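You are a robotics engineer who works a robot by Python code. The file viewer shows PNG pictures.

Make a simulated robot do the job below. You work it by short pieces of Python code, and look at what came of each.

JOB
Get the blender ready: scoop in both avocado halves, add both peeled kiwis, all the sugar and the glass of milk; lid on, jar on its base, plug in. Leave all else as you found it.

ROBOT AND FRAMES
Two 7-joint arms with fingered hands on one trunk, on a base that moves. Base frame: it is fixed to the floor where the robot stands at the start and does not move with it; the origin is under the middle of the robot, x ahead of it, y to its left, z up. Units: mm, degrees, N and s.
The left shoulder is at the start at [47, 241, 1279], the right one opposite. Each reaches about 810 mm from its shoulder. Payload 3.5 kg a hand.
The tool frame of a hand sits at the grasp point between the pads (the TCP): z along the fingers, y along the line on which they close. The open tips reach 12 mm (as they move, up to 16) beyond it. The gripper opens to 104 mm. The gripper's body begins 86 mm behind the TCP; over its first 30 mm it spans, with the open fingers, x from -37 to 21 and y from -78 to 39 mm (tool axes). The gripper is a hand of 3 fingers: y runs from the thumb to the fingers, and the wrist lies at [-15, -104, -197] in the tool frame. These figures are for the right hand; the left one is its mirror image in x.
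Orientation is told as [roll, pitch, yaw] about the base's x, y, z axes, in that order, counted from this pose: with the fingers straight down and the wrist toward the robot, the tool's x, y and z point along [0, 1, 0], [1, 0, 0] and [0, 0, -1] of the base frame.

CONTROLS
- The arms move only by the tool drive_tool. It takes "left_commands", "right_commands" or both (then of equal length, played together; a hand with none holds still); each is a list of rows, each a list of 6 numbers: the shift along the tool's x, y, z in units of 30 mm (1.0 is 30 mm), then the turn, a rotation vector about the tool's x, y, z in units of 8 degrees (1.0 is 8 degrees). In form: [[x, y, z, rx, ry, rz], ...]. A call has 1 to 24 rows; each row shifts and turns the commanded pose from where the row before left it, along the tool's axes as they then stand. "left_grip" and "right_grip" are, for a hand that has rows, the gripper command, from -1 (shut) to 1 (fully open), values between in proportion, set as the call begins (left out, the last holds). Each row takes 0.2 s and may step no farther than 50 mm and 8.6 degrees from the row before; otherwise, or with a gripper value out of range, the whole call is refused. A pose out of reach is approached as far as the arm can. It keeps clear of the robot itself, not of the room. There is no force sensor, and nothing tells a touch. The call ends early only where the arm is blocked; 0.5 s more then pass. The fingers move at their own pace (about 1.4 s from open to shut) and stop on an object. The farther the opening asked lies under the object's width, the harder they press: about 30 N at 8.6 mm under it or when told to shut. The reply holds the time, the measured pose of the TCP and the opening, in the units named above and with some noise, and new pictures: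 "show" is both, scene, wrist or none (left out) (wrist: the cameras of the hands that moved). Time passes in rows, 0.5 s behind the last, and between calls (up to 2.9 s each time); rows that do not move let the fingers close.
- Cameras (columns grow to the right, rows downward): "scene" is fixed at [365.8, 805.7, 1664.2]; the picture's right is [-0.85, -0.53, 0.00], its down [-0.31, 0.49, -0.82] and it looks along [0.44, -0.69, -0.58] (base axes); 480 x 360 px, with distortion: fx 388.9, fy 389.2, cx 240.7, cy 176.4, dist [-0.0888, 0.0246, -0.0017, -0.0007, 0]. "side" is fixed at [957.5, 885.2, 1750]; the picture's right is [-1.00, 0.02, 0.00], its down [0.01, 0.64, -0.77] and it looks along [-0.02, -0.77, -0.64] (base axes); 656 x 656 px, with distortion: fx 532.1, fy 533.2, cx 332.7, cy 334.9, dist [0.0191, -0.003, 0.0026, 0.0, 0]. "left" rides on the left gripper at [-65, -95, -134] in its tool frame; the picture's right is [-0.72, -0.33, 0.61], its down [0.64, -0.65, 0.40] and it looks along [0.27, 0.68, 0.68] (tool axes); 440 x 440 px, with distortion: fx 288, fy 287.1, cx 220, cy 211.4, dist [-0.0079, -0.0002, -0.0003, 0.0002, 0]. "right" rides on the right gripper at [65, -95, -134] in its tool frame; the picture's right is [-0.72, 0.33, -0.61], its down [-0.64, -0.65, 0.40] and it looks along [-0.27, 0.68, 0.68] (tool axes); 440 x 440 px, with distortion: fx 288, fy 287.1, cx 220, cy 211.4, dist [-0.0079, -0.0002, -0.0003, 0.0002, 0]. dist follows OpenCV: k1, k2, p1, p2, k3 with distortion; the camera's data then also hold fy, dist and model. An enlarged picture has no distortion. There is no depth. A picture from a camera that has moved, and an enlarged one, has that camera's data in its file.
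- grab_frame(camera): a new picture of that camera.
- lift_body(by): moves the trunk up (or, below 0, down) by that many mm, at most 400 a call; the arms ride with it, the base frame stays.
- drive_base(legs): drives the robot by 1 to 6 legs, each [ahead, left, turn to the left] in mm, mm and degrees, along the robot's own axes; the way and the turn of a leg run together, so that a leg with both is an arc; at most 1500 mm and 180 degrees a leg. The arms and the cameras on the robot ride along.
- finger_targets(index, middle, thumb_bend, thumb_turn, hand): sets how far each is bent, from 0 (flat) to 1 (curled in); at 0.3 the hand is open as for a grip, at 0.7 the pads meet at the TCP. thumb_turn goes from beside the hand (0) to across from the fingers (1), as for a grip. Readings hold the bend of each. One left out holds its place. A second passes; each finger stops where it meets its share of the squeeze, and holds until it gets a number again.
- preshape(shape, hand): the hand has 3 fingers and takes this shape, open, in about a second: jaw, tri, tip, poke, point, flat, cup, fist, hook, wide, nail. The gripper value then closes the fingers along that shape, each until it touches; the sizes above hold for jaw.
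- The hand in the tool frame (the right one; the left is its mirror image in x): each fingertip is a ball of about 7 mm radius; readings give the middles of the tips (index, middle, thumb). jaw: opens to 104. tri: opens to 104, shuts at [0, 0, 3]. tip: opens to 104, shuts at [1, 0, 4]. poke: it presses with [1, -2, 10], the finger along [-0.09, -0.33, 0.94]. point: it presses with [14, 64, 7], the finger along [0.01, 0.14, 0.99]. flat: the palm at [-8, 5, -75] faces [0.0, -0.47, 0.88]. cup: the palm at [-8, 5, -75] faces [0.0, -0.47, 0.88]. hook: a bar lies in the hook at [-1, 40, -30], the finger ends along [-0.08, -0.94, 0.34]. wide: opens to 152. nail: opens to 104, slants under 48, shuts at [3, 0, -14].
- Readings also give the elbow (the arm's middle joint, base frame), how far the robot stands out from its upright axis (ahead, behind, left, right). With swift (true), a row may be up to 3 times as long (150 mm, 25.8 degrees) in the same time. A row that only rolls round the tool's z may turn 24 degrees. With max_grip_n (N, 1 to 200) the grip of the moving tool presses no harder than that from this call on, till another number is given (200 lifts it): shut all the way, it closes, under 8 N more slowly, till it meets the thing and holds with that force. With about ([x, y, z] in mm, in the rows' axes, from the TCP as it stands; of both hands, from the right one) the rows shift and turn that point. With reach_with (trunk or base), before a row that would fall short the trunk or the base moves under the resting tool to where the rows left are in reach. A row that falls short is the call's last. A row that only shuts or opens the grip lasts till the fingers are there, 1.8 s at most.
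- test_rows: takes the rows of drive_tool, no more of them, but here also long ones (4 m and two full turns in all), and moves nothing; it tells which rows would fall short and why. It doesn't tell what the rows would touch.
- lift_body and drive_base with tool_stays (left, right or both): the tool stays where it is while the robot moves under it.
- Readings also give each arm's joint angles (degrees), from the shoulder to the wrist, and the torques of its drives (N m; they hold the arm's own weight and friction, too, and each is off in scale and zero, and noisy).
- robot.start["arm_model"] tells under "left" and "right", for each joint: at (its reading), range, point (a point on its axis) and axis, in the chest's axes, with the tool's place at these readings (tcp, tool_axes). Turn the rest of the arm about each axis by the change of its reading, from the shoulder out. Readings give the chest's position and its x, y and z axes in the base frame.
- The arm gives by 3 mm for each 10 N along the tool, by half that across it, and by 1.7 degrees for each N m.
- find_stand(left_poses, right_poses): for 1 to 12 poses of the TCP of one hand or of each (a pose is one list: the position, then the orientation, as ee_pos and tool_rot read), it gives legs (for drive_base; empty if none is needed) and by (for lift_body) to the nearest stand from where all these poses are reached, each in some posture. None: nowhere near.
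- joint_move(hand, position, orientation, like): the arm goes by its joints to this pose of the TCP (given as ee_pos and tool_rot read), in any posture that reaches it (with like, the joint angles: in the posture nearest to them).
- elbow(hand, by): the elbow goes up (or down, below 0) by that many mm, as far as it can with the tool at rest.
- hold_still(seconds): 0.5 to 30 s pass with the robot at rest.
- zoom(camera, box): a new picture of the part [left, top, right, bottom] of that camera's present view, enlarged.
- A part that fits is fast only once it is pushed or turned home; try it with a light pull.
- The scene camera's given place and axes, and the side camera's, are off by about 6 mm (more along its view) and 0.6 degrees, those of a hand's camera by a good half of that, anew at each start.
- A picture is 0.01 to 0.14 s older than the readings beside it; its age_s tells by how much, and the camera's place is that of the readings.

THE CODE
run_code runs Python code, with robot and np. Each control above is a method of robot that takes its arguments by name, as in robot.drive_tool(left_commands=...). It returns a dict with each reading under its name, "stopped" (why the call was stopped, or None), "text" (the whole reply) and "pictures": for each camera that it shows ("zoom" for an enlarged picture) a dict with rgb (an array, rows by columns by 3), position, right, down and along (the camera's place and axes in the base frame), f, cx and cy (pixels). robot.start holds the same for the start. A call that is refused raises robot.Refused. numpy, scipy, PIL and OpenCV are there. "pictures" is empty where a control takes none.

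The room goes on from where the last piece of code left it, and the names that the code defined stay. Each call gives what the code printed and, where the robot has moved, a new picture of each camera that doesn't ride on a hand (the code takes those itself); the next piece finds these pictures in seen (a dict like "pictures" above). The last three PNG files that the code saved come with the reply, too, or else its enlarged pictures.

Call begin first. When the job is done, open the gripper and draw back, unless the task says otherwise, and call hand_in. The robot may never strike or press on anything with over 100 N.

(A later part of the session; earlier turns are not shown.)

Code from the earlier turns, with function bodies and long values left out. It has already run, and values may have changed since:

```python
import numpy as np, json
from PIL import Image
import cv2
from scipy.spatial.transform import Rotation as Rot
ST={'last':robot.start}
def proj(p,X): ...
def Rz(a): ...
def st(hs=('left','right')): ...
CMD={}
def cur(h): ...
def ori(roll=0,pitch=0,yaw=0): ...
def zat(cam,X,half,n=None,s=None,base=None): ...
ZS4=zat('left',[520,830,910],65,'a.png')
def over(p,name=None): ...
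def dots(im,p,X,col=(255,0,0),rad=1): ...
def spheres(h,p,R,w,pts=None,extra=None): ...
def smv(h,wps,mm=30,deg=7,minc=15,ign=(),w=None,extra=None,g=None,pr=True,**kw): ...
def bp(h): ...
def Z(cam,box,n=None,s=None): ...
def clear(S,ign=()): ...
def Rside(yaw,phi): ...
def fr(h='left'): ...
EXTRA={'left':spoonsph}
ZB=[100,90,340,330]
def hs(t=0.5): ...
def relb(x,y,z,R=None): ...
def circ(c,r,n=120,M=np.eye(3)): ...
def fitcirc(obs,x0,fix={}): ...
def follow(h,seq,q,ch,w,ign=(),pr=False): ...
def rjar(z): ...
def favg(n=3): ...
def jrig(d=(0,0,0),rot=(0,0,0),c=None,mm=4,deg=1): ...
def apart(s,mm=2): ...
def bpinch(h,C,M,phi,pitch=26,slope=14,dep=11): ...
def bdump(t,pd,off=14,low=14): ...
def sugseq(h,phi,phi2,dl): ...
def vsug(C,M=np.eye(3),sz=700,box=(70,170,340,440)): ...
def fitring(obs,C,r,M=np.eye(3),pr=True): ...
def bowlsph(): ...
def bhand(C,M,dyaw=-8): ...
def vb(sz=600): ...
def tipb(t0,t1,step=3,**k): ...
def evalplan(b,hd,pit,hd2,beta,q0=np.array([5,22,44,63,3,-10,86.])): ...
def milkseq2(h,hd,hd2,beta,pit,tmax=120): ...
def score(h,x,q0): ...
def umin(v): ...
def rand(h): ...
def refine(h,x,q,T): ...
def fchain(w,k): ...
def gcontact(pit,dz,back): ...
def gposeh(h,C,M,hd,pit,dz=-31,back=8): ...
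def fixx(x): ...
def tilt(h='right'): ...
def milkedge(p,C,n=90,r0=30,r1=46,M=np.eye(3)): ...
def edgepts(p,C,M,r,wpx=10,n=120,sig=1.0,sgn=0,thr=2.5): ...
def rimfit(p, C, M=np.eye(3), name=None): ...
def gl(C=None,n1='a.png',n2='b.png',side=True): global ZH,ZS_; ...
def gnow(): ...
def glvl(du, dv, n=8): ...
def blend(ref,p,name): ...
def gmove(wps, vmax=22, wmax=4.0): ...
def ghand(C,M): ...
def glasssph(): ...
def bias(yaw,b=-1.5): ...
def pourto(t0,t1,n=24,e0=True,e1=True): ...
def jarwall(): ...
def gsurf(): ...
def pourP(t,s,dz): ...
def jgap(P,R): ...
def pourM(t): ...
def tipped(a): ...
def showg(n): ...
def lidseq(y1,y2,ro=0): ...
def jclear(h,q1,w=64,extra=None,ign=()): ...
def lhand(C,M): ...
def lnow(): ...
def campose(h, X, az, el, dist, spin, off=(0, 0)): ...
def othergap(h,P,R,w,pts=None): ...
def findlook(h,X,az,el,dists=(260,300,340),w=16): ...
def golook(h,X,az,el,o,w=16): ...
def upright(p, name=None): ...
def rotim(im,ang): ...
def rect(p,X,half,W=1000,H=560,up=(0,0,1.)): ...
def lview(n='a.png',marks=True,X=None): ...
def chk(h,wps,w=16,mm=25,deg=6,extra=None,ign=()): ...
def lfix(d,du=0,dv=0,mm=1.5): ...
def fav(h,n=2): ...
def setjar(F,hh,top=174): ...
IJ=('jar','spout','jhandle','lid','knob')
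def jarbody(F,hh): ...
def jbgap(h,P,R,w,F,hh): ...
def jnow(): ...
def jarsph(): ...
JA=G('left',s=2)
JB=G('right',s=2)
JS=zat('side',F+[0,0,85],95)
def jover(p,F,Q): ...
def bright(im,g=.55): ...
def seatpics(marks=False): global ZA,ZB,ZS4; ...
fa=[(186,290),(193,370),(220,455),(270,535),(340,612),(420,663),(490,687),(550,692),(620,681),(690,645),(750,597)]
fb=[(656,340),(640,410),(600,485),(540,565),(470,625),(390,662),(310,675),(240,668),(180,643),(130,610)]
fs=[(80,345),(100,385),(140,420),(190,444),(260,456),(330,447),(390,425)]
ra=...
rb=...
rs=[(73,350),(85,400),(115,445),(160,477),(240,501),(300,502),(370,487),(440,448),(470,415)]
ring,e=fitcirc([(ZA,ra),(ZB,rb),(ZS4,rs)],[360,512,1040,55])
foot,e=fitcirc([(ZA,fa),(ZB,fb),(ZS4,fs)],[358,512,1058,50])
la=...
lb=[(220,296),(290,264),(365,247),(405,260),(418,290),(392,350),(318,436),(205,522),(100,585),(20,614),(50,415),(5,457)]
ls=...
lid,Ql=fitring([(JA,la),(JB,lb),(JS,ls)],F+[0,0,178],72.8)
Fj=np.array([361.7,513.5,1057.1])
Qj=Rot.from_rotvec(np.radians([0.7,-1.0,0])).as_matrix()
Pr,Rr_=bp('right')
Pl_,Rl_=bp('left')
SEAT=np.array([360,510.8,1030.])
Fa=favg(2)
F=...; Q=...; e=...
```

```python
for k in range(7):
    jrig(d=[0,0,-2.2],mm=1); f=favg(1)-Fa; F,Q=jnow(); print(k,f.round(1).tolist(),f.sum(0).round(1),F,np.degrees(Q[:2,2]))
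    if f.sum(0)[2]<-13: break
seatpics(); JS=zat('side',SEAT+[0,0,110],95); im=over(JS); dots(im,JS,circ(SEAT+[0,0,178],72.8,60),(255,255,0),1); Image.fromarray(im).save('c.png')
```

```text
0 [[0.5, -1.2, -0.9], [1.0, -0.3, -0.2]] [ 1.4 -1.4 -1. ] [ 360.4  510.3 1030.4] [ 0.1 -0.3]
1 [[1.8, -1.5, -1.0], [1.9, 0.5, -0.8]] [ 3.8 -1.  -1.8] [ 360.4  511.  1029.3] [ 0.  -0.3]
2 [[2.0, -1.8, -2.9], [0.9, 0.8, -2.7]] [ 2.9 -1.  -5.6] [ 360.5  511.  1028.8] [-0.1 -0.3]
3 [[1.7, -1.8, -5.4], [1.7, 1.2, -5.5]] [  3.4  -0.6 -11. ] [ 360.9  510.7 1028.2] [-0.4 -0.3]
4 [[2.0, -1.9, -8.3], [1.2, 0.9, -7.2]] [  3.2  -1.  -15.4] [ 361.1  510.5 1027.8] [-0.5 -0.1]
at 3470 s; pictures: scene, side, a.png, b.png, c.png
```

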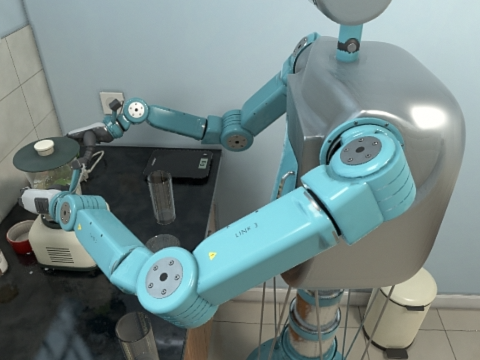

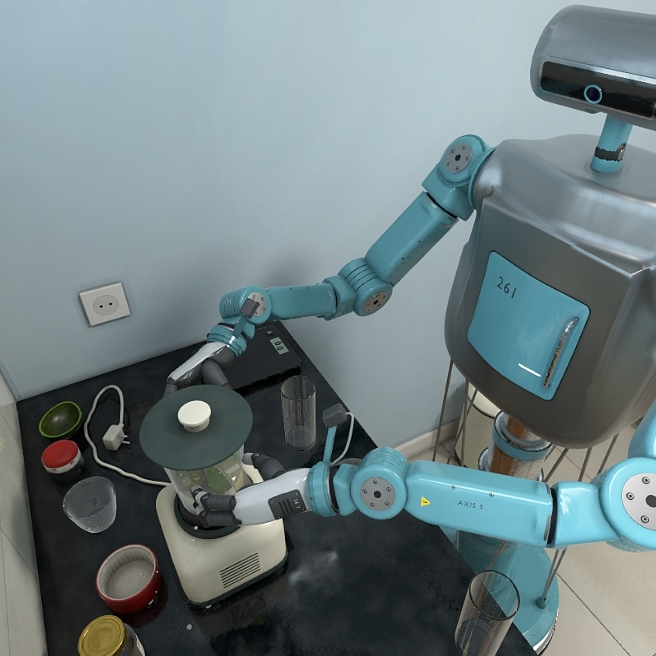

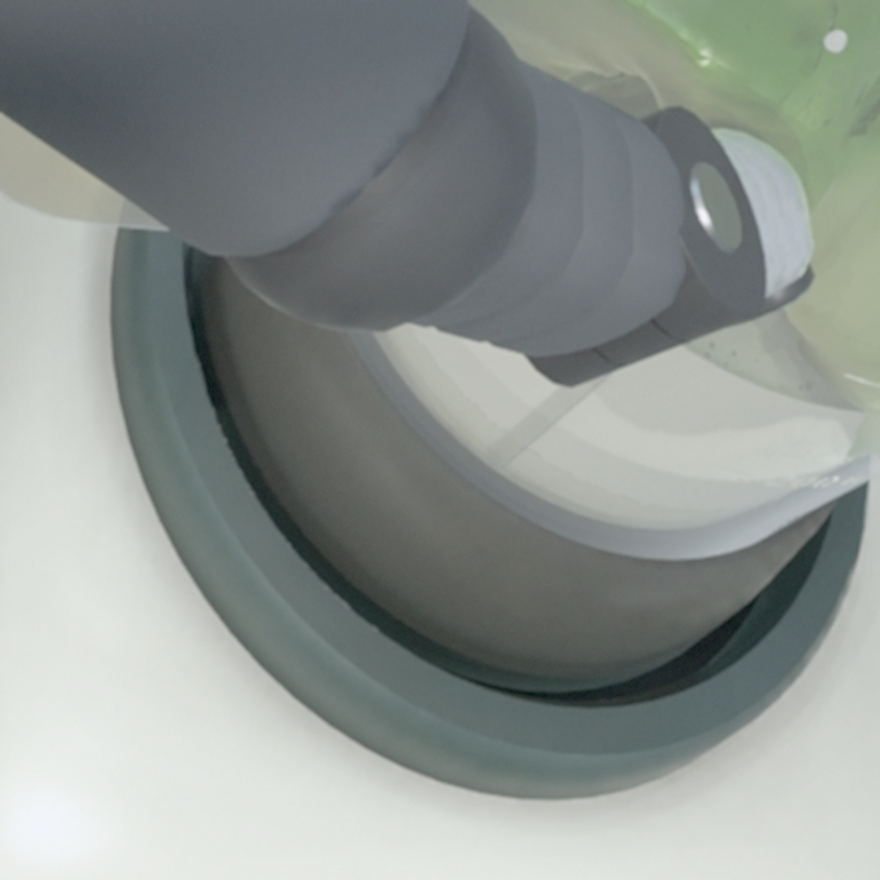

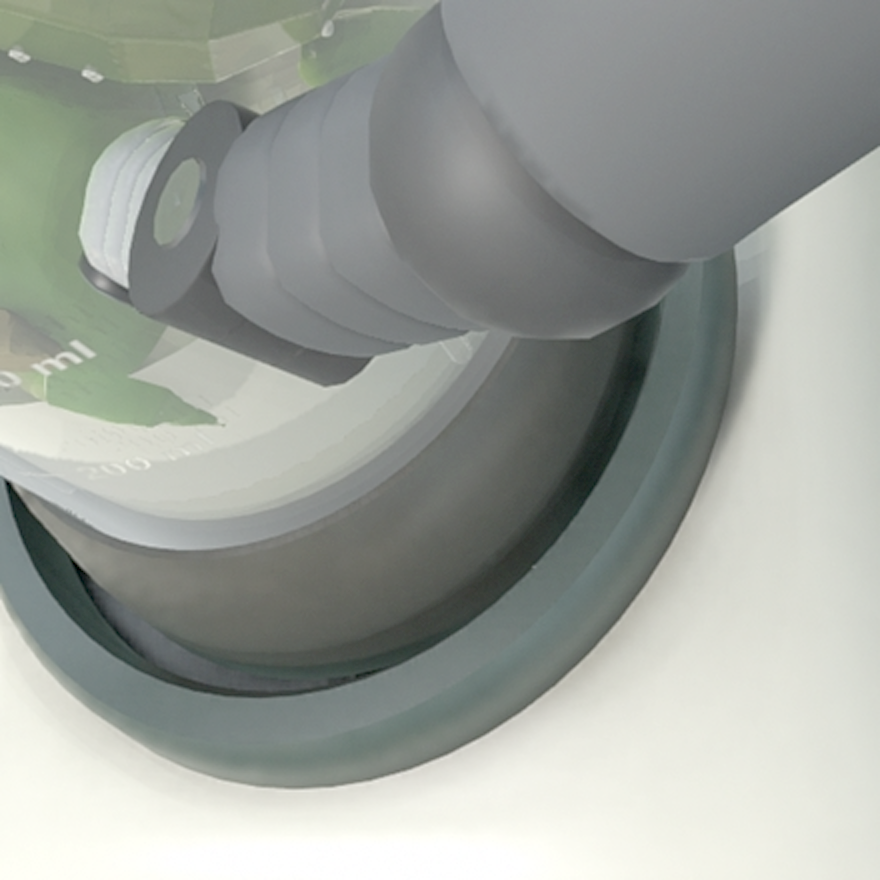

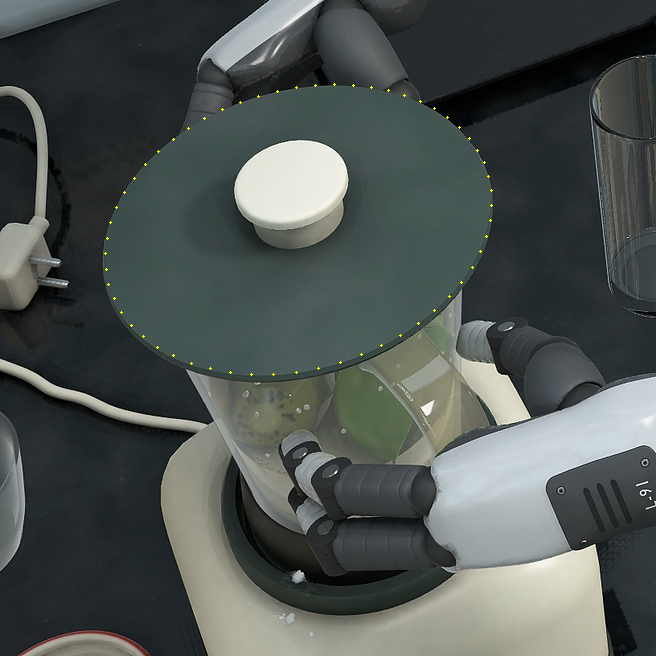

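```python
for k in range(3):
    jrig(d=[0,0,-2.5],mm=1); f=favg(1)-Fa; F,Q=jnow(); print('press',f.sum(0).round(1),F,np.degrees(Q[:2,2]))
ZP=cur('right')[0][2]
jrig(d=[0,0,13],mm=1.5); f=favg(1)-Fa; F,Q=jnow(); print('back',f.sum(0).round(1),F,np.degrees(Q[:2,2]))
for k in range(4):
    jrig(d=[0,0,1.7],mm=1); f=favg(1)-Fa; F,Q=jnow(); print('pull',f.sum(0).round(1),F,np.degrees(Q[:2,2]))
    if f.sum(0)[2]>4: break
seatpics()
```

```text
press [  3.3  -2.6 -20.6] [ 361.4  511.2 1027.2] [-0.7 -0.2]
press [  3.8  -1.9 -23.9] [ 361.5  510.8 1026.1] [-0.8 -0.2]
press [  3.5  -1.1 -28.9] [ 361.2  510.8 1026. ] [-1.1 -0.1]
back [ 5.  -2.1 -3.3] [ 359.9  510.5 1028.2] [-0.1 -0.2]
pull [ 2.3 -0.1 -1.7] [ 359.1  511.5 1029.2] [ 0.1 -0.3]
pull [ 3.2  0.4 -1.5] [ 359.7  511.1 1030.5] [ 0.1 -0.3]
pull [ 2.  -0.3 -0.8] [ 359.7  510.1 1032.8] [ 0.  -0.3]
pull [ 2.5 -0.8 -0.8] [ 359.5  510.8 1034.4] [ 0.1 -0.2]
at 3487 s; pictures: scene, side, a.png, b.png, c.png
```

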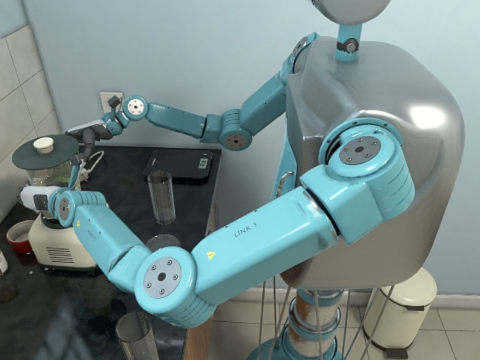

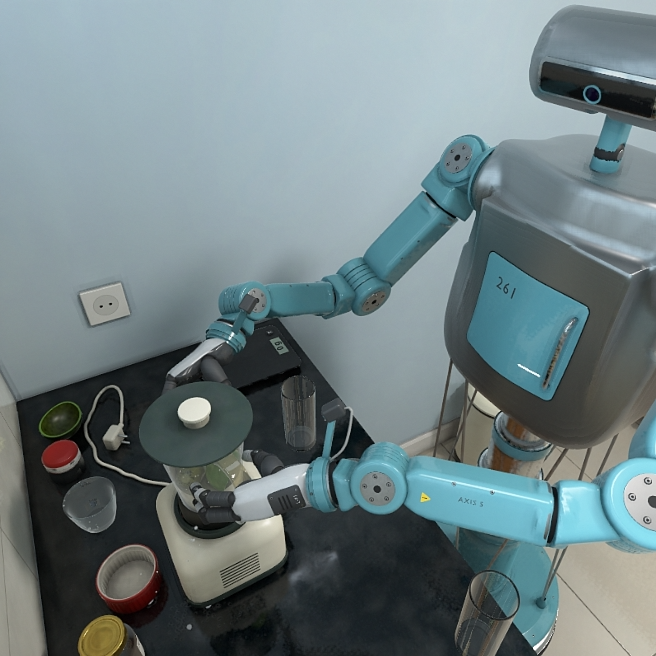

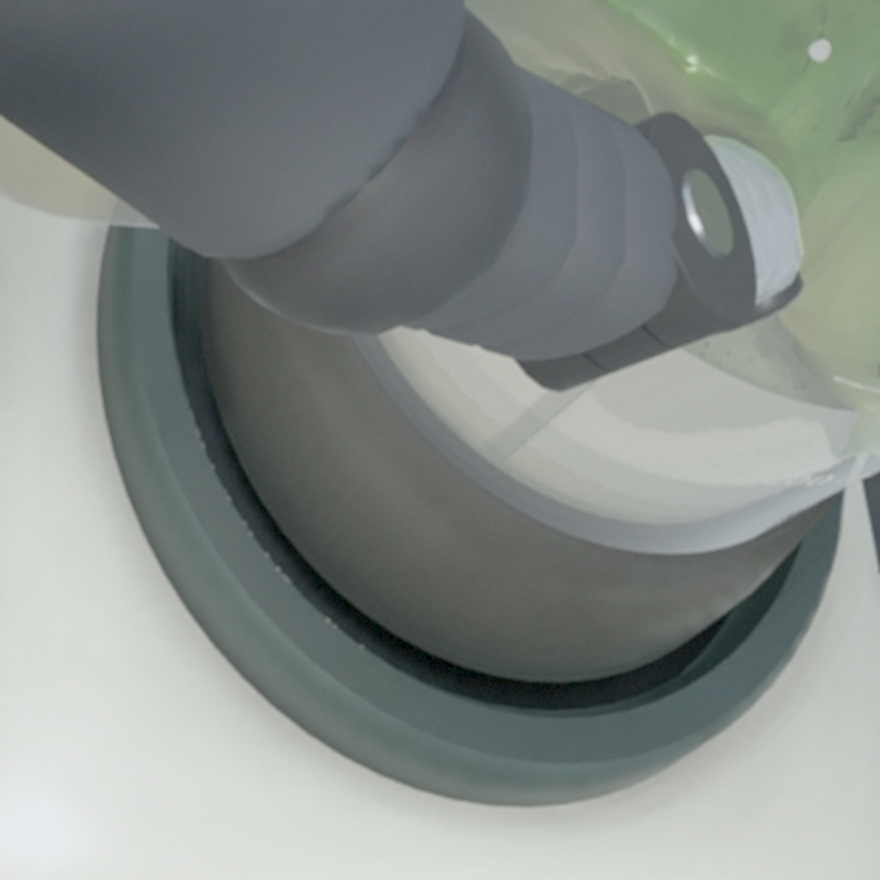

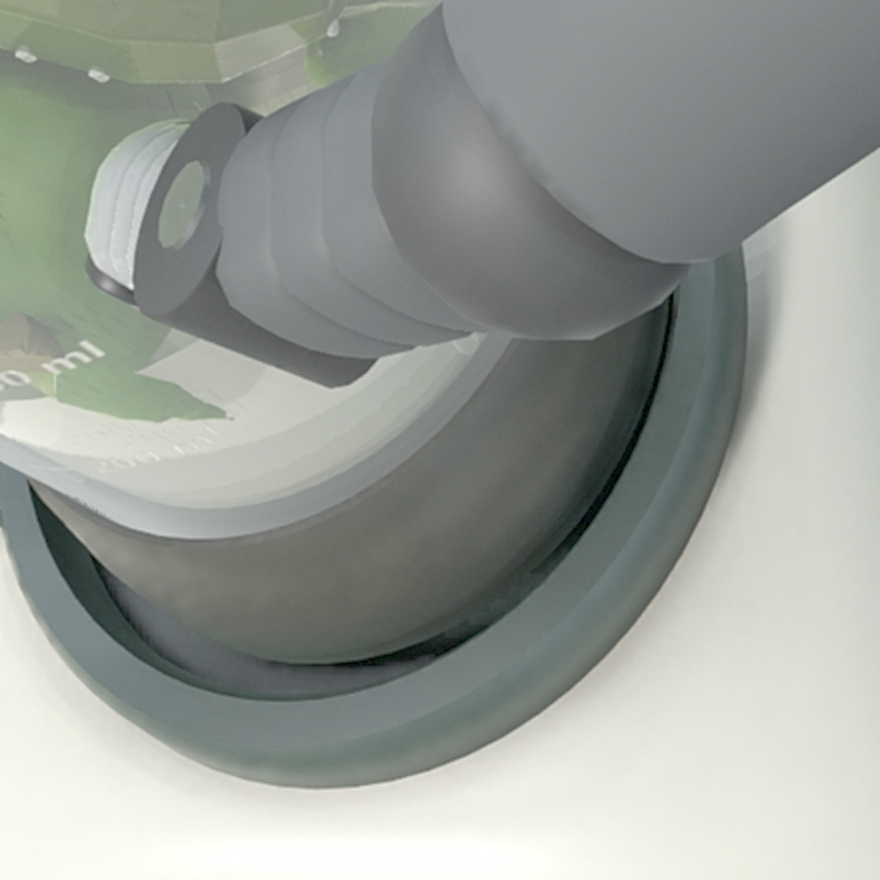

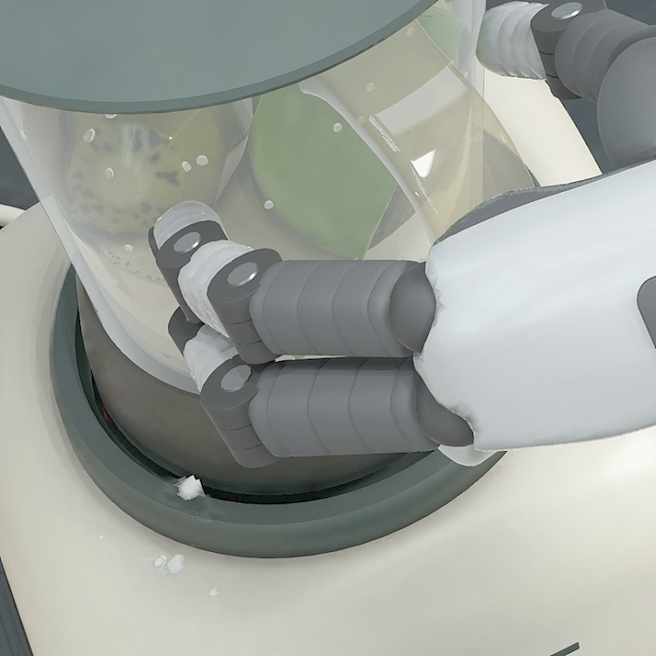

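```python
jrig(d=[0,0,-9],mm=1.2); f=favg(1)-Fa; F,Q=jnow(); print(f.sum(0).round(1),F,np.degrees(Q[:2,2]))
for ang in (-35,-25,25,35):
    for h in('left','right'):
        P,R=cur(h); sq=[(SEAT+Rz(a)@(P-SEAT),Rz(a)@R) for a in np.linspace(0,ang,6)]
        print(ang,h,follow(h,sq,np.array(ST['last'][h+'_joint angles'],float),None,60))
```

```text
[ 3.1 -0.6 -6.9] [ 360.6  510.4 1028. ] [-0.2 -0.2]
-35 left (60, 3, 2, (81, 'seat', 0))
-35 right (0, 11, 49, (80, 'seat', 0))
-25 left (16, 3, 9, (81, 'seat', 0))
-25 right (0, 20, 49, (80, 'seat', 0))
25 left (0, 29, 20, (81, 'seat', 0))
25 right (0, 14, 50, (80, 'seat', 0))
35 left (0, 21, 20, (81, 'seat', 0))
35 right (49, 3, 50, (80, 'seat', 0))
at 3492 s; pictures: scene, side
```

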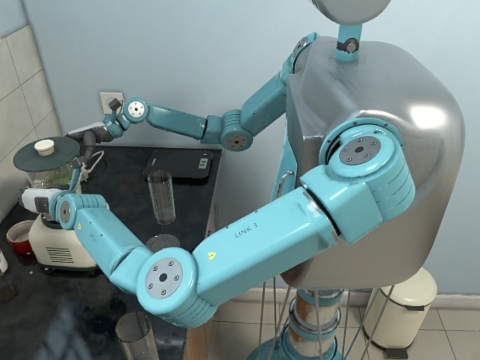

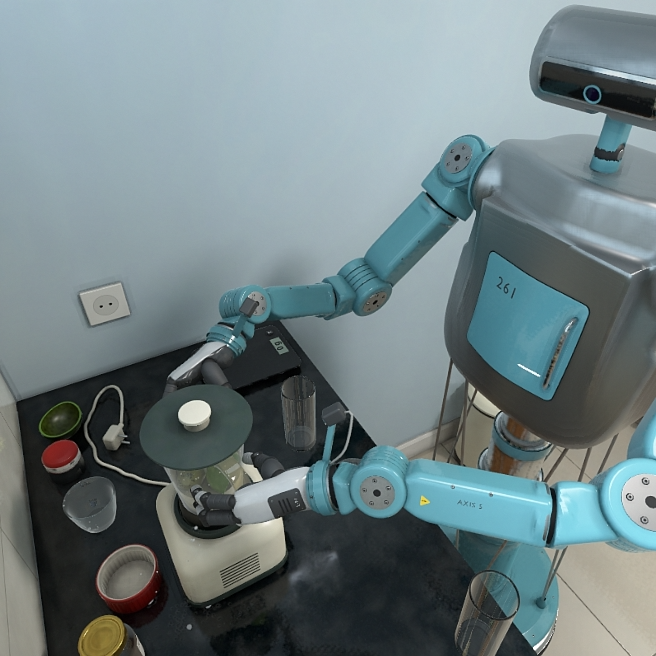

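```python
def jyaw(): Q=jnow()[1]; return round(float(np.degrees(np.arctan2(Q[1,0],Q[0,0]))),1)
def pulltest():
    f0=favg(1); out=[]
    for k in range(3):
        jrig(d=[0,0,2.7],mm=1); f=favg(1)-f0; out.append((round(f.sum(0)[2],1),round(jnow()[0][2],1)))
        if f.sum(0)[2]>13: break
    jrig(d=[0,0,-2.7*len(out)],mm=1.2); print('  pull',out)
def twist(a):
    c=jnow()[0]; f0=favg(1); y0=jyaw(); jrig(rot=(0,0,a),c=c+[0,0,110],deg=.6); f=favg(1)-f0; print('twist',a,round(jyaw()-y0,1),f.round(1).tolist(),jnow()[0],ST['last']['left_fingertips'][2],ST['last']['right_fingertips'][2])
for a in (7,7,7): twist(a)
pulltest(); a=zat('side',SEAT+[0,0,60],110,'a.png')
```

```text
twist 7 7.1 [[-0.7, 0.7, -0.1], [-1.1, -1.0, 0.8]] [ 359.5  510.7 1027.8] [5.3, -37.8, 3.1] [-3.8, -37.0, 2.7]
twist 7 7.1 [[-2.0, 1.6, 2.2], [-0.5, -0.9, -0.3]] [ 358.8  510.5 1027.4] [5.3, -37.8, 3.1] [-3.8, -37.4, 2.9]
twist 7 7.2 [[2.4, -0.5, -0.0], [-2.0, -0.3, 2.0]] [ 359.9  510.9 1027.8] [4.3, -37.4, 2.8] [-3.8, -38.6, 2.5]
  pull [(np.float64(3.5), np.float64(1028.5)), (np.float64(4.2), np.float64(1031.0)), (np.float64(5.0), np.float64(1033.1))]
at 3514 s; pictures: scene, side, a.png
```

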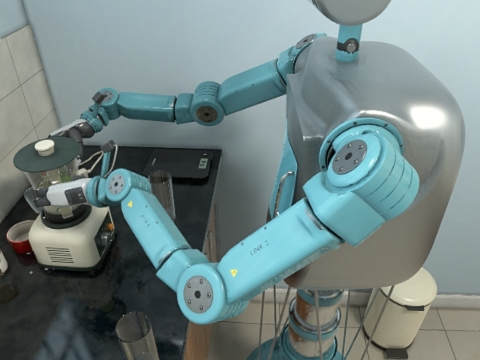

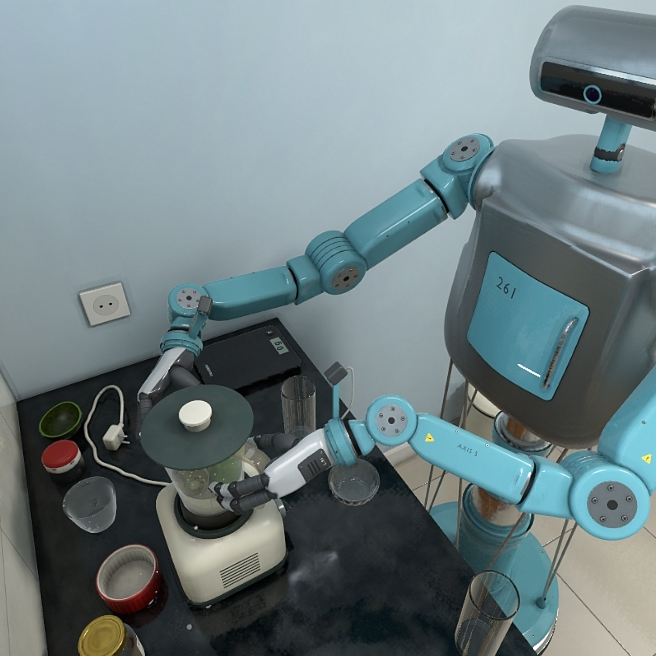

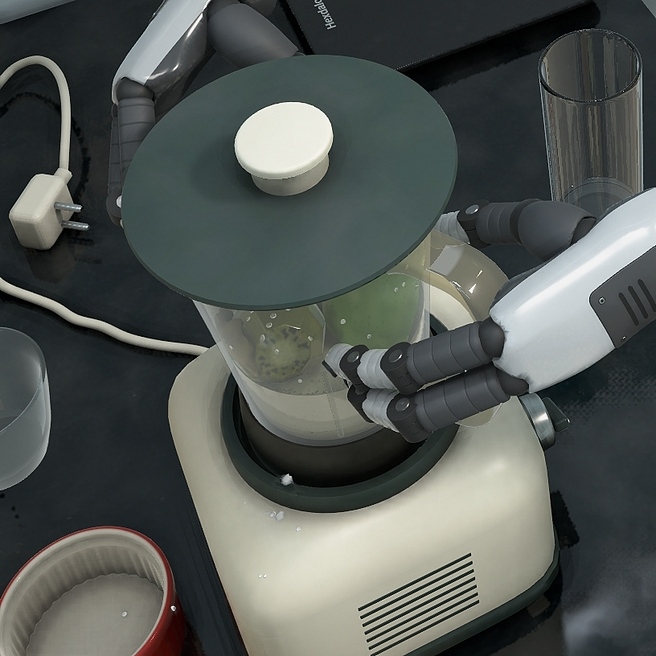

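```python
jrig(d=[0,0,-2],mm=1)
for a in (-8,-8,-8,-5,-4): twist(a)
jrig(d=[0,0,2],mm=1); pulltest(); st(); a=zat('side',SEAT+[0,0,60],110,'a.png')
```

```text
twist -8 -8.0 [[-0.2, 0.8, 0.1], [0.3, -1.7, -0.4]] [ 360.5  510.2 1027.1] [2.7, -38.4, 3.7] [-4.4, -38.2, 2.0]
twist -8 -8.2 [[-0.4, 0.2, 0.6], [1.3, 0.8, 0.5]] [ 361.   509.9 1026.7] [3.2, -38.6, 3.5] [-3.7, -38.0, 3.4]
twist -8 -8.2 [[2.5, -2.6, -2.2], [0.9, -0.3, -1.0]] [ 360.5  509.9 1026.6] [2.4, -40.0, 2.8] [-3.7, -38.0, 3.4]
twist -5 -5.2 [[-3.2, 0.0, 1.0], [4.3, 0.7, -1.4]] [ 360.7  510.7 1027.2] [3.8, -41.3, 3.0] [-3.9, -37.3, 2.7]
twist -4 -3.9 [[-2.2, 2.1, 1.5], [3.0, 0.9, 0.3]] [ 360.6  509.7 1026.5] [3.8, -41.3, 3.0] [-2.5, -37.2, 2.8]
  pull [(np.float64(3.4), np.float64(1028.7)), (np.float64(3.7), np.float64(1031.6)), (np.float64(4.9), np.float64(1034.3))]
t 3545.4 base [-294.   590.6    0. ] chest [-279.9  587.6 1368.1] trunk [-461.0, 293.0]
left [ 361.2  554.4 1142.7] rpy [-67.7   1.9   1.5] w 65.9 jaw q [  88.8   11.8 -124.2   52.8   58.6   15.8  123.9] elb [  40.8  865.3 1333.6]
right [ 335.4  468.9 1142.6] rpy [ 65.6   2.5 -28.3] w 61.8 jaw q [ 30.2  12.5 -14.5  91.5  28.4 -46.9  68.3] elb [ -97.8  290.4 1118.9]
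at 3545 s; pictures: scene, side, a.png
```

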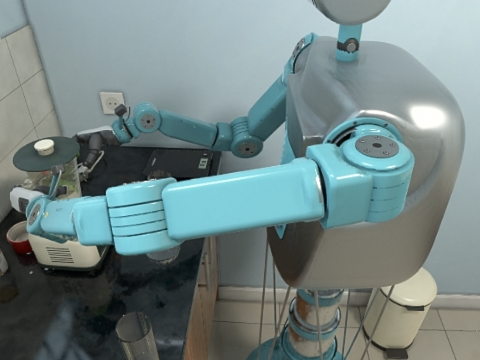

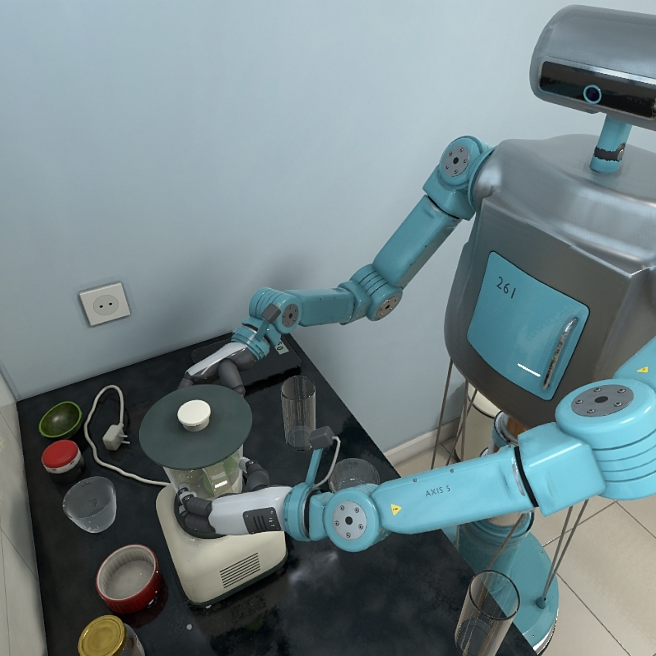

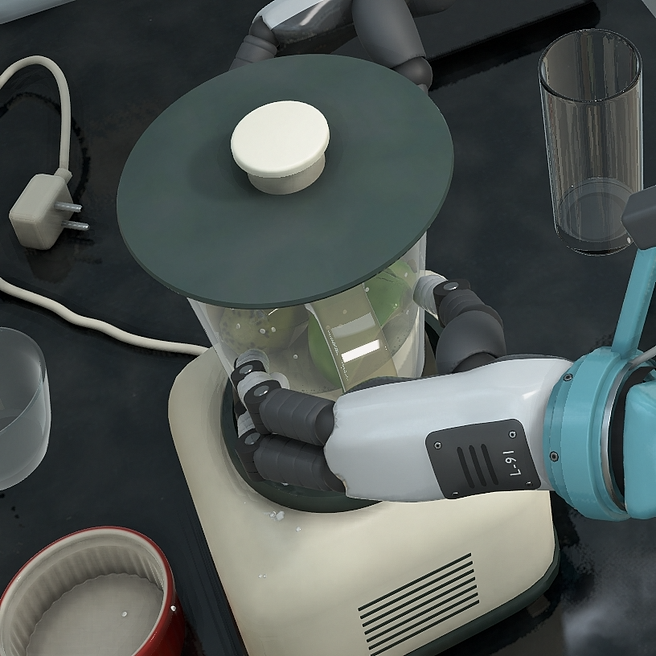

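```python
twist(9); jrig(d=[0,0,-3],mm=1); f=favg(1)-Fa; F,Q=jnow(); print(f.round(1).tolist(),F,np.degrees(Q[:2,2]),jyaw())
HH=97.5+jyaw(); a_=Rz(HH-9)[:,0]; hd_=Rz(HH)[:,0]
apart(8,1); print((favg(1)-Fa).round(1).tolist(),jnow()[0]); apart(8,1); print((favg(1)-Fa).round(1).tolist(),jnow()[0]); apart(14,1.5); hs(.6); EXTRA.pop('right'); CMD.clear(); st(); fr('left'); fr('right')
seatpics(); JS=zat('side',SEAT+[0,0,110],95); im=over(JS); dots(im,JS,circ(SEAT+[0,0,177.5],72.8,60),(255,255,0),1); Image.fromarray(im).save('c.png')
```

```text
twist 9 8.9 [[4.1, -1.2, -2.4], [-3.2, -1.8, 1.8]] [ 360.2  510.5 1026.8] [4.0, -41.3, 2.9] [-3.8, -36.9, 2.9]
[[0.7, -0.2, -8.4], [3.4, -2.8, -6.5]] [ 360.2  509.8 1027.2] [-0.3 -0.2] -3.2
[[1.1, 10.3, -7.0], [1.3, -13.2, -5.4]] [ 358.7  509.7 1026.9]
[[-2.6, 21.7, -5.0], [1.0, -20.8, -5.8]] [ 357.4  509.  1026.6]
t 3563.1 base [-294.1  590.6    0. ] chest [-280.2  589.3 1367.2] trunk [-461.0, 293.0]
left [ 349.6  570.7 1141.6] rpy [-68.3   2.1   8.7] w 58.9 jaw q [ 71.1  22.5 -86.1  67.3  51.9  -7.7 100.9] elb [  10.9  918.8 1263.2]
right [ 338.1  450.  1139.4] rpy [ 66.1   2.7 -17.6] w 59.6 jaw q [ 35.2  20.2 -16.9  82.2  54.8 -44.4  49.7] elb [ -80.1  254.7 1144.8]
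58.9 [[-6.2, 36.6, 4.4], [10.7, 36.9, 4.2], [-0.1, -37.3, 2.6]] [0.47, 0.47, 0.48, 1.0]
59.6 [[6.3, 37.1, 4.4], [-11.4, 36.3, 4.1], [0.2, -38.2, 2.6]] [0.47, 0.47, 0.48, 1.0]
at 3564 s; pictures: scene, side, a.png, b.png, c.png
```

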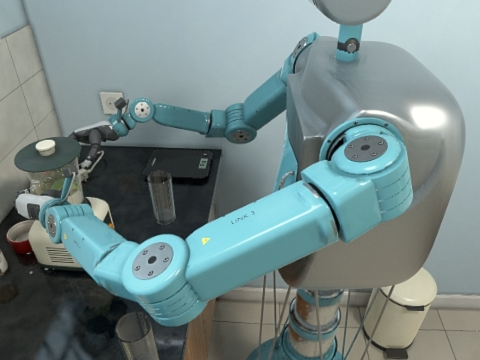

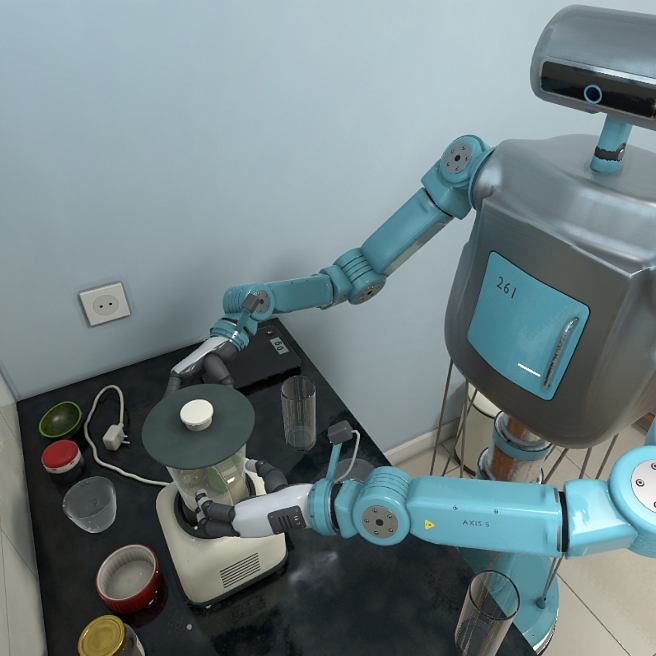

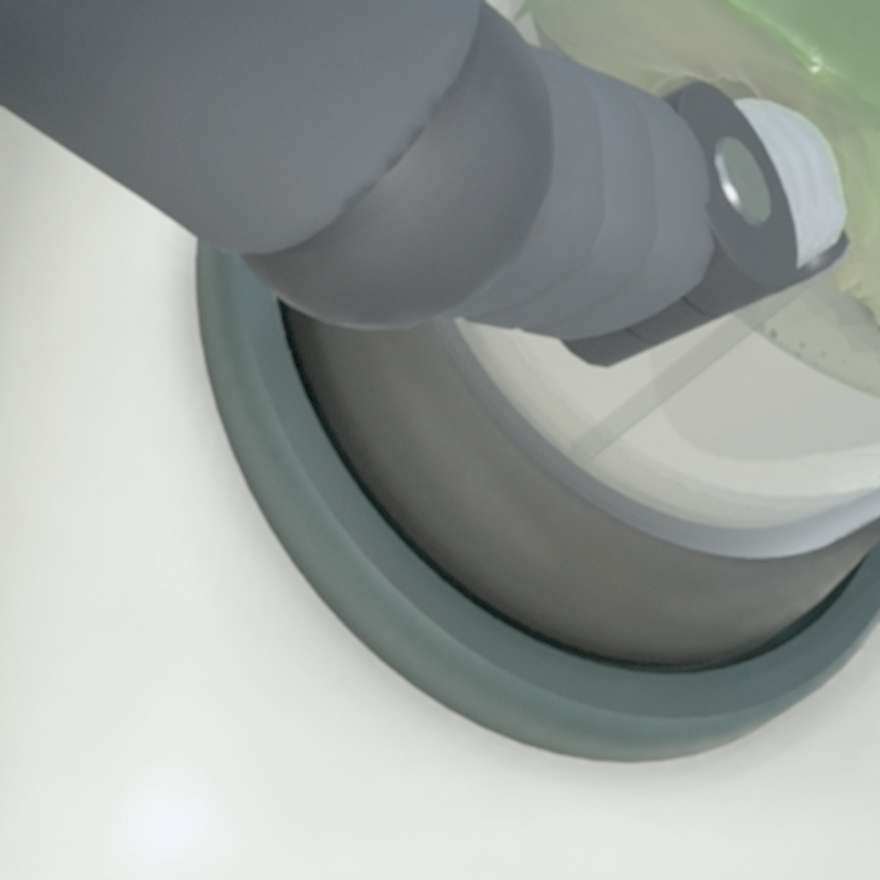

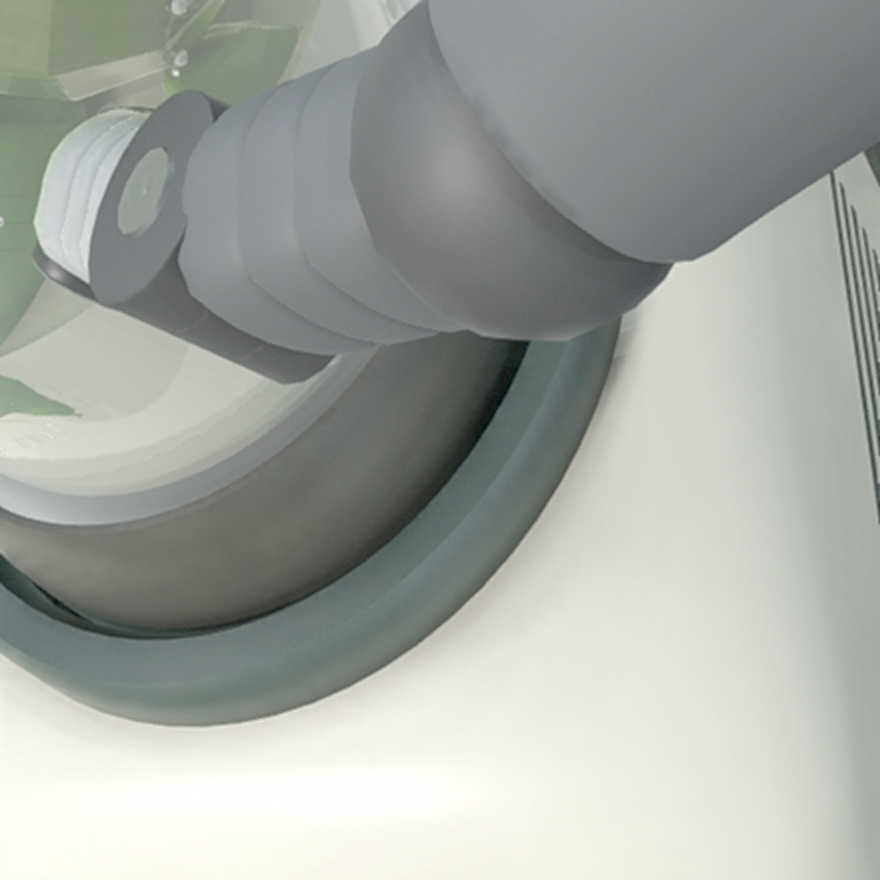

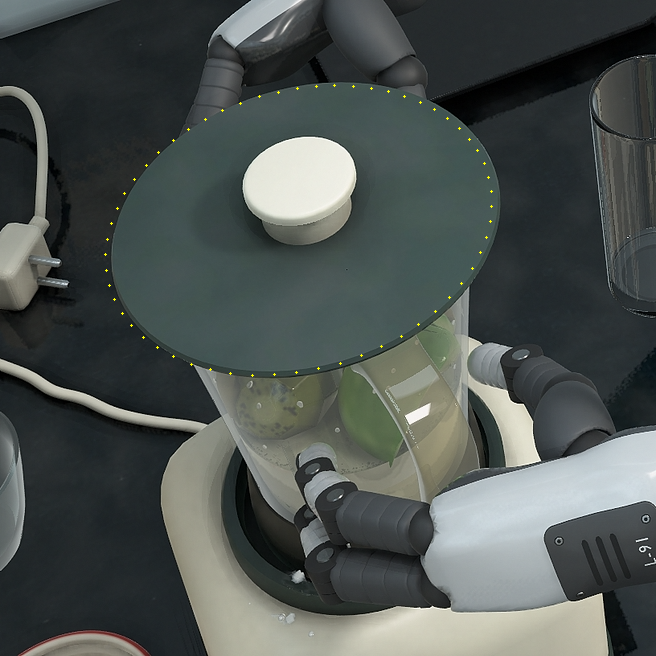

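```python
setjar(SEAT,HH)
P,R=cur('right'); wr=[(P-a_*25,R),(P-a_*70+[-10,0,10],R)]; P,R=cur('left'); wl=[(P+hd_*35,R),(P+hd_*95+[-5,0,10],R)]
smv('right',wr,8,3,w=60,ign=IJ,minc=30); smv('left',wl,8,3,w=60,ign=IJ,minc=30); hs(.6)
ZA=zat('left',SEAT+[0,0,15],75); ZB=zat('right',SEAT+[0,0,15],75); ZS4=zat('side',SEAT+[0,15,15],52)
for p,n in((ZA,'a.png'),(ZB,'b.png'),(ZS4,'c.png')): 
    if p: Image.fromarray(bright(over(p))).save(n)
```

```text
right ikerr 0.2 q [ 32.5  28.4 -11.9  84.4  65.8 -47.3  43.8] elb [-100.4  210.2 1149.8] [('seat', (81, 0, 19)), ('base', (109, 0, 19)), ('glassB', (111, 0, 43)), ('side', (146, 9, 49))]
left ikerr 0.3 q [  82.2   36.5 -104.    76.3   60.8    2.9  103.8] elb [  -5.7  986.6 1315.8] [('seat', (83, 0, 19)), ('base', (112, 4, 19)), ('glassA', (125, 11, 38)), ('honey', (187, 0, 16))]
  dev left [ 0.1  1.3 -3.1] 0.2
at 3574 s; pictures: scene, side, a.png, b.png, c.png
```

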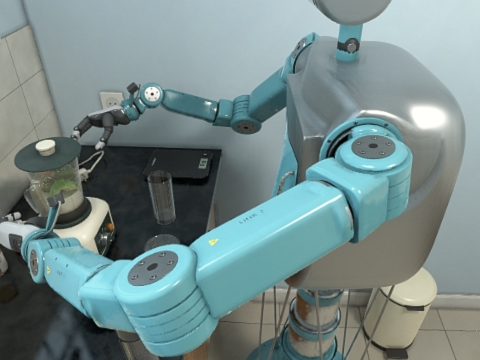

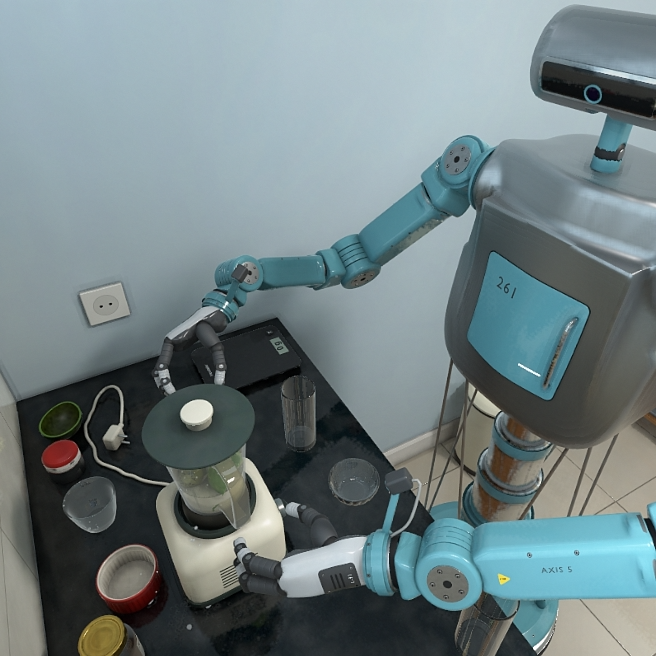

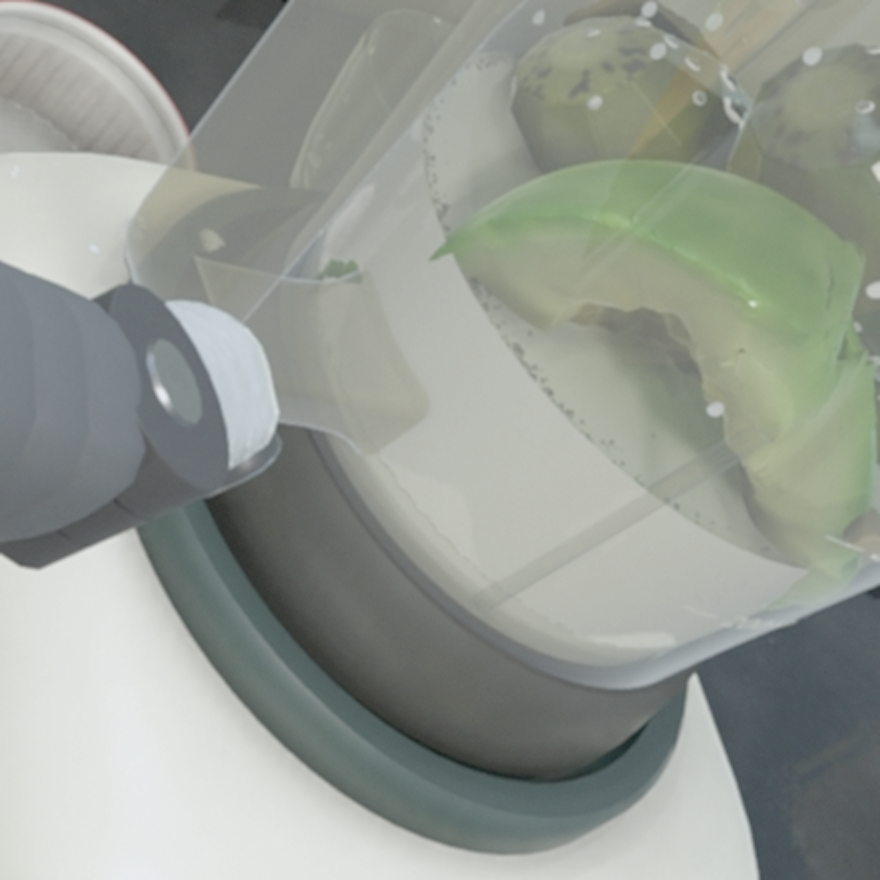

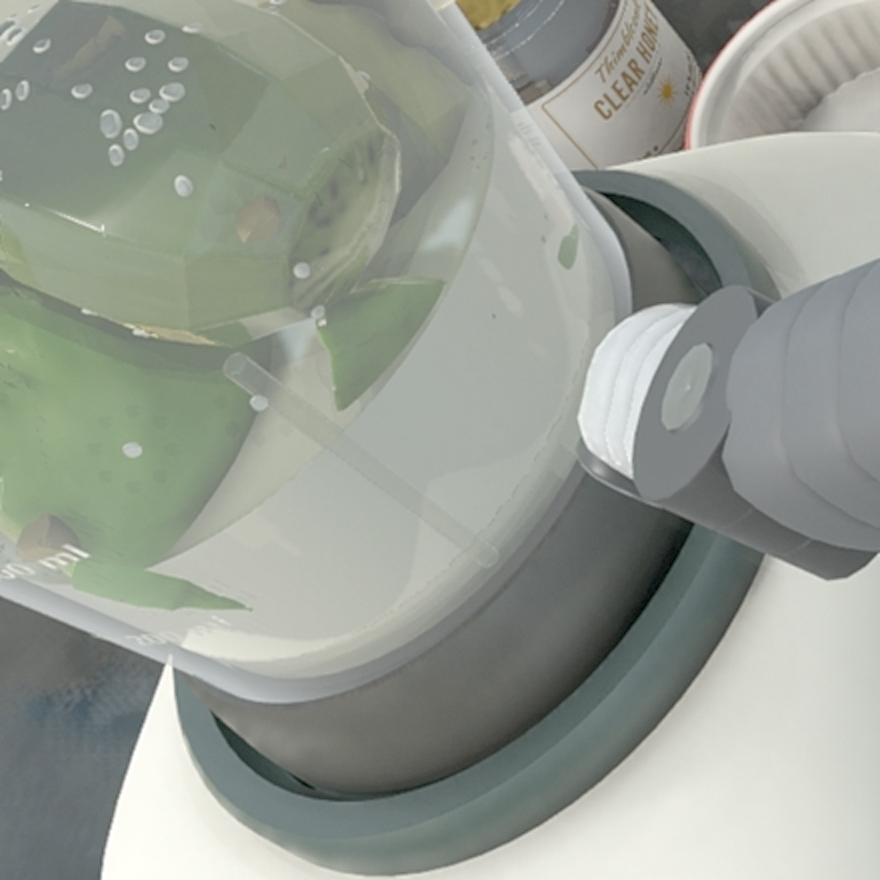

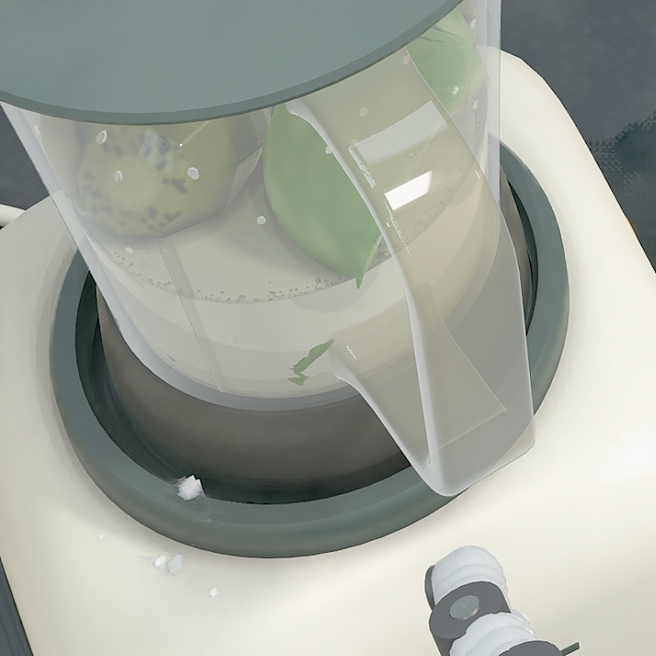

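```python
def lidpos(name=None):
    p=zat('side',SEAT+[0,0,178],62); c=SEAT+[0,0,177.5]
    for w in (14,6):
        E=edgepts(p,c,np.eye(3),72.8,w,n=90,thr=1.5,sig=1.2); E=E[E[:,1]<proj(p,c)[1]+10]; x,e=fitcirc([(p,E)],[c[0],c[1],c[2],72.8],{2:c[2],3:73.3}); c=np.r_[x[:2],c[2]]
    if name:
        im=over(p); [cv2.circle(im,(int(u),int(v)),1,(255,0,0),-1) for u,v in E]; Image.fromarray(im).save(name)
    return (c-SEAT)[:2].round(1),e
wl=[(cur('left')[0]+[-40,60,60],cur('left')[1]),relb(500,260,1290,ori(0,-25,-20))]; r=chk('left',wl,60); print(r); assert r[0]<2 and r[3][0]>40
smv('left',wl,25,6,w=60,minc=40); st(['left']); print(lidpos('a.png'))
for yaw,pit in ((15,25),(30,25),(30,35)):
    Rn=Rside(yaw,pit); Pn=SEAT+[-3-49-7,0,44]-Rn@[4,0,4]; wr=[(cur('right')[0]+[-70,0,30],cur('right')[1]),(Pn+[-50,-10,45],Rn),(Pn+[-12,0,0],Rn),(Pn,Rn)]
    print(yaw,pit,Pn,chk('right',wr,2,ign=IJ+('seat',)),[jbgap('right',*w_,2,SEAT,HH) for w_ in wr],clear(spheres('right',Pn,Rn,2))['seat'])
```

```text
(0, 3, 264, (51, 'jhandle'), [149, 68, -144, 124, 57, -30, 57])
left ikerr 0.3 q [ 149.    67.8 -144.   124.    57.2  -30.2   57.1] elb [-169.7 1102.6 1462.5] [('jhandle', (51, 0, 9)), ('lid', (89, 0, 9)), ('jar', (99, 0, 9)), ('glassA', (136, 0, 38))]
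t 3581.1 base [-294.1  590.6    0. ] chest [-278.9  588.2 1370.2] trunk [-461.0, 293.0]
left [ 205.5  851.6 1288.8] rpy [  0.1 -25.2 -20.1] w 58.9 jaw q [ 134.4   73.2 -126.8  124.2   58.6  -35.8   50.4] elb [-169.1 1112.7 1428.8]
(array([-2.4,  0.2]), np.float64(0.23))
15 25 [ 295.9  509.4 1072.1] (0, 3, 248, (44, 'base'), [16, -19, -20, 84, -68, -56, 131]) [np.float64(83.1), np.float64(48.7), np.float64(31.2), np.float64(24.3)] (np.float64(14.005297221076216), np.int64(19))
30 25 [ 296.4  508.1 1072.1] (0, 8, 284, (44, 'base'), [12, -15, -15, 93, -46, -43, 109]) [np.float64(83.1), np.float64(46.7), np.float64(29.7), np.float64(22.7)] (np.float64(14.005297221076216), np.int64(19))
30 35 [ 296.2  508.  1073. ] (0, 17, 264, (45, 'base'), [20, -6, -26, 94, -37, -63, 109]) [np.float64(83.1), np.float64(46.4), np.float64(27.6), np.float64(19.1)] (np.float64(15.227934783638784), np.int64(19))
at 3581 s; pictures: scene, side, a.png
```

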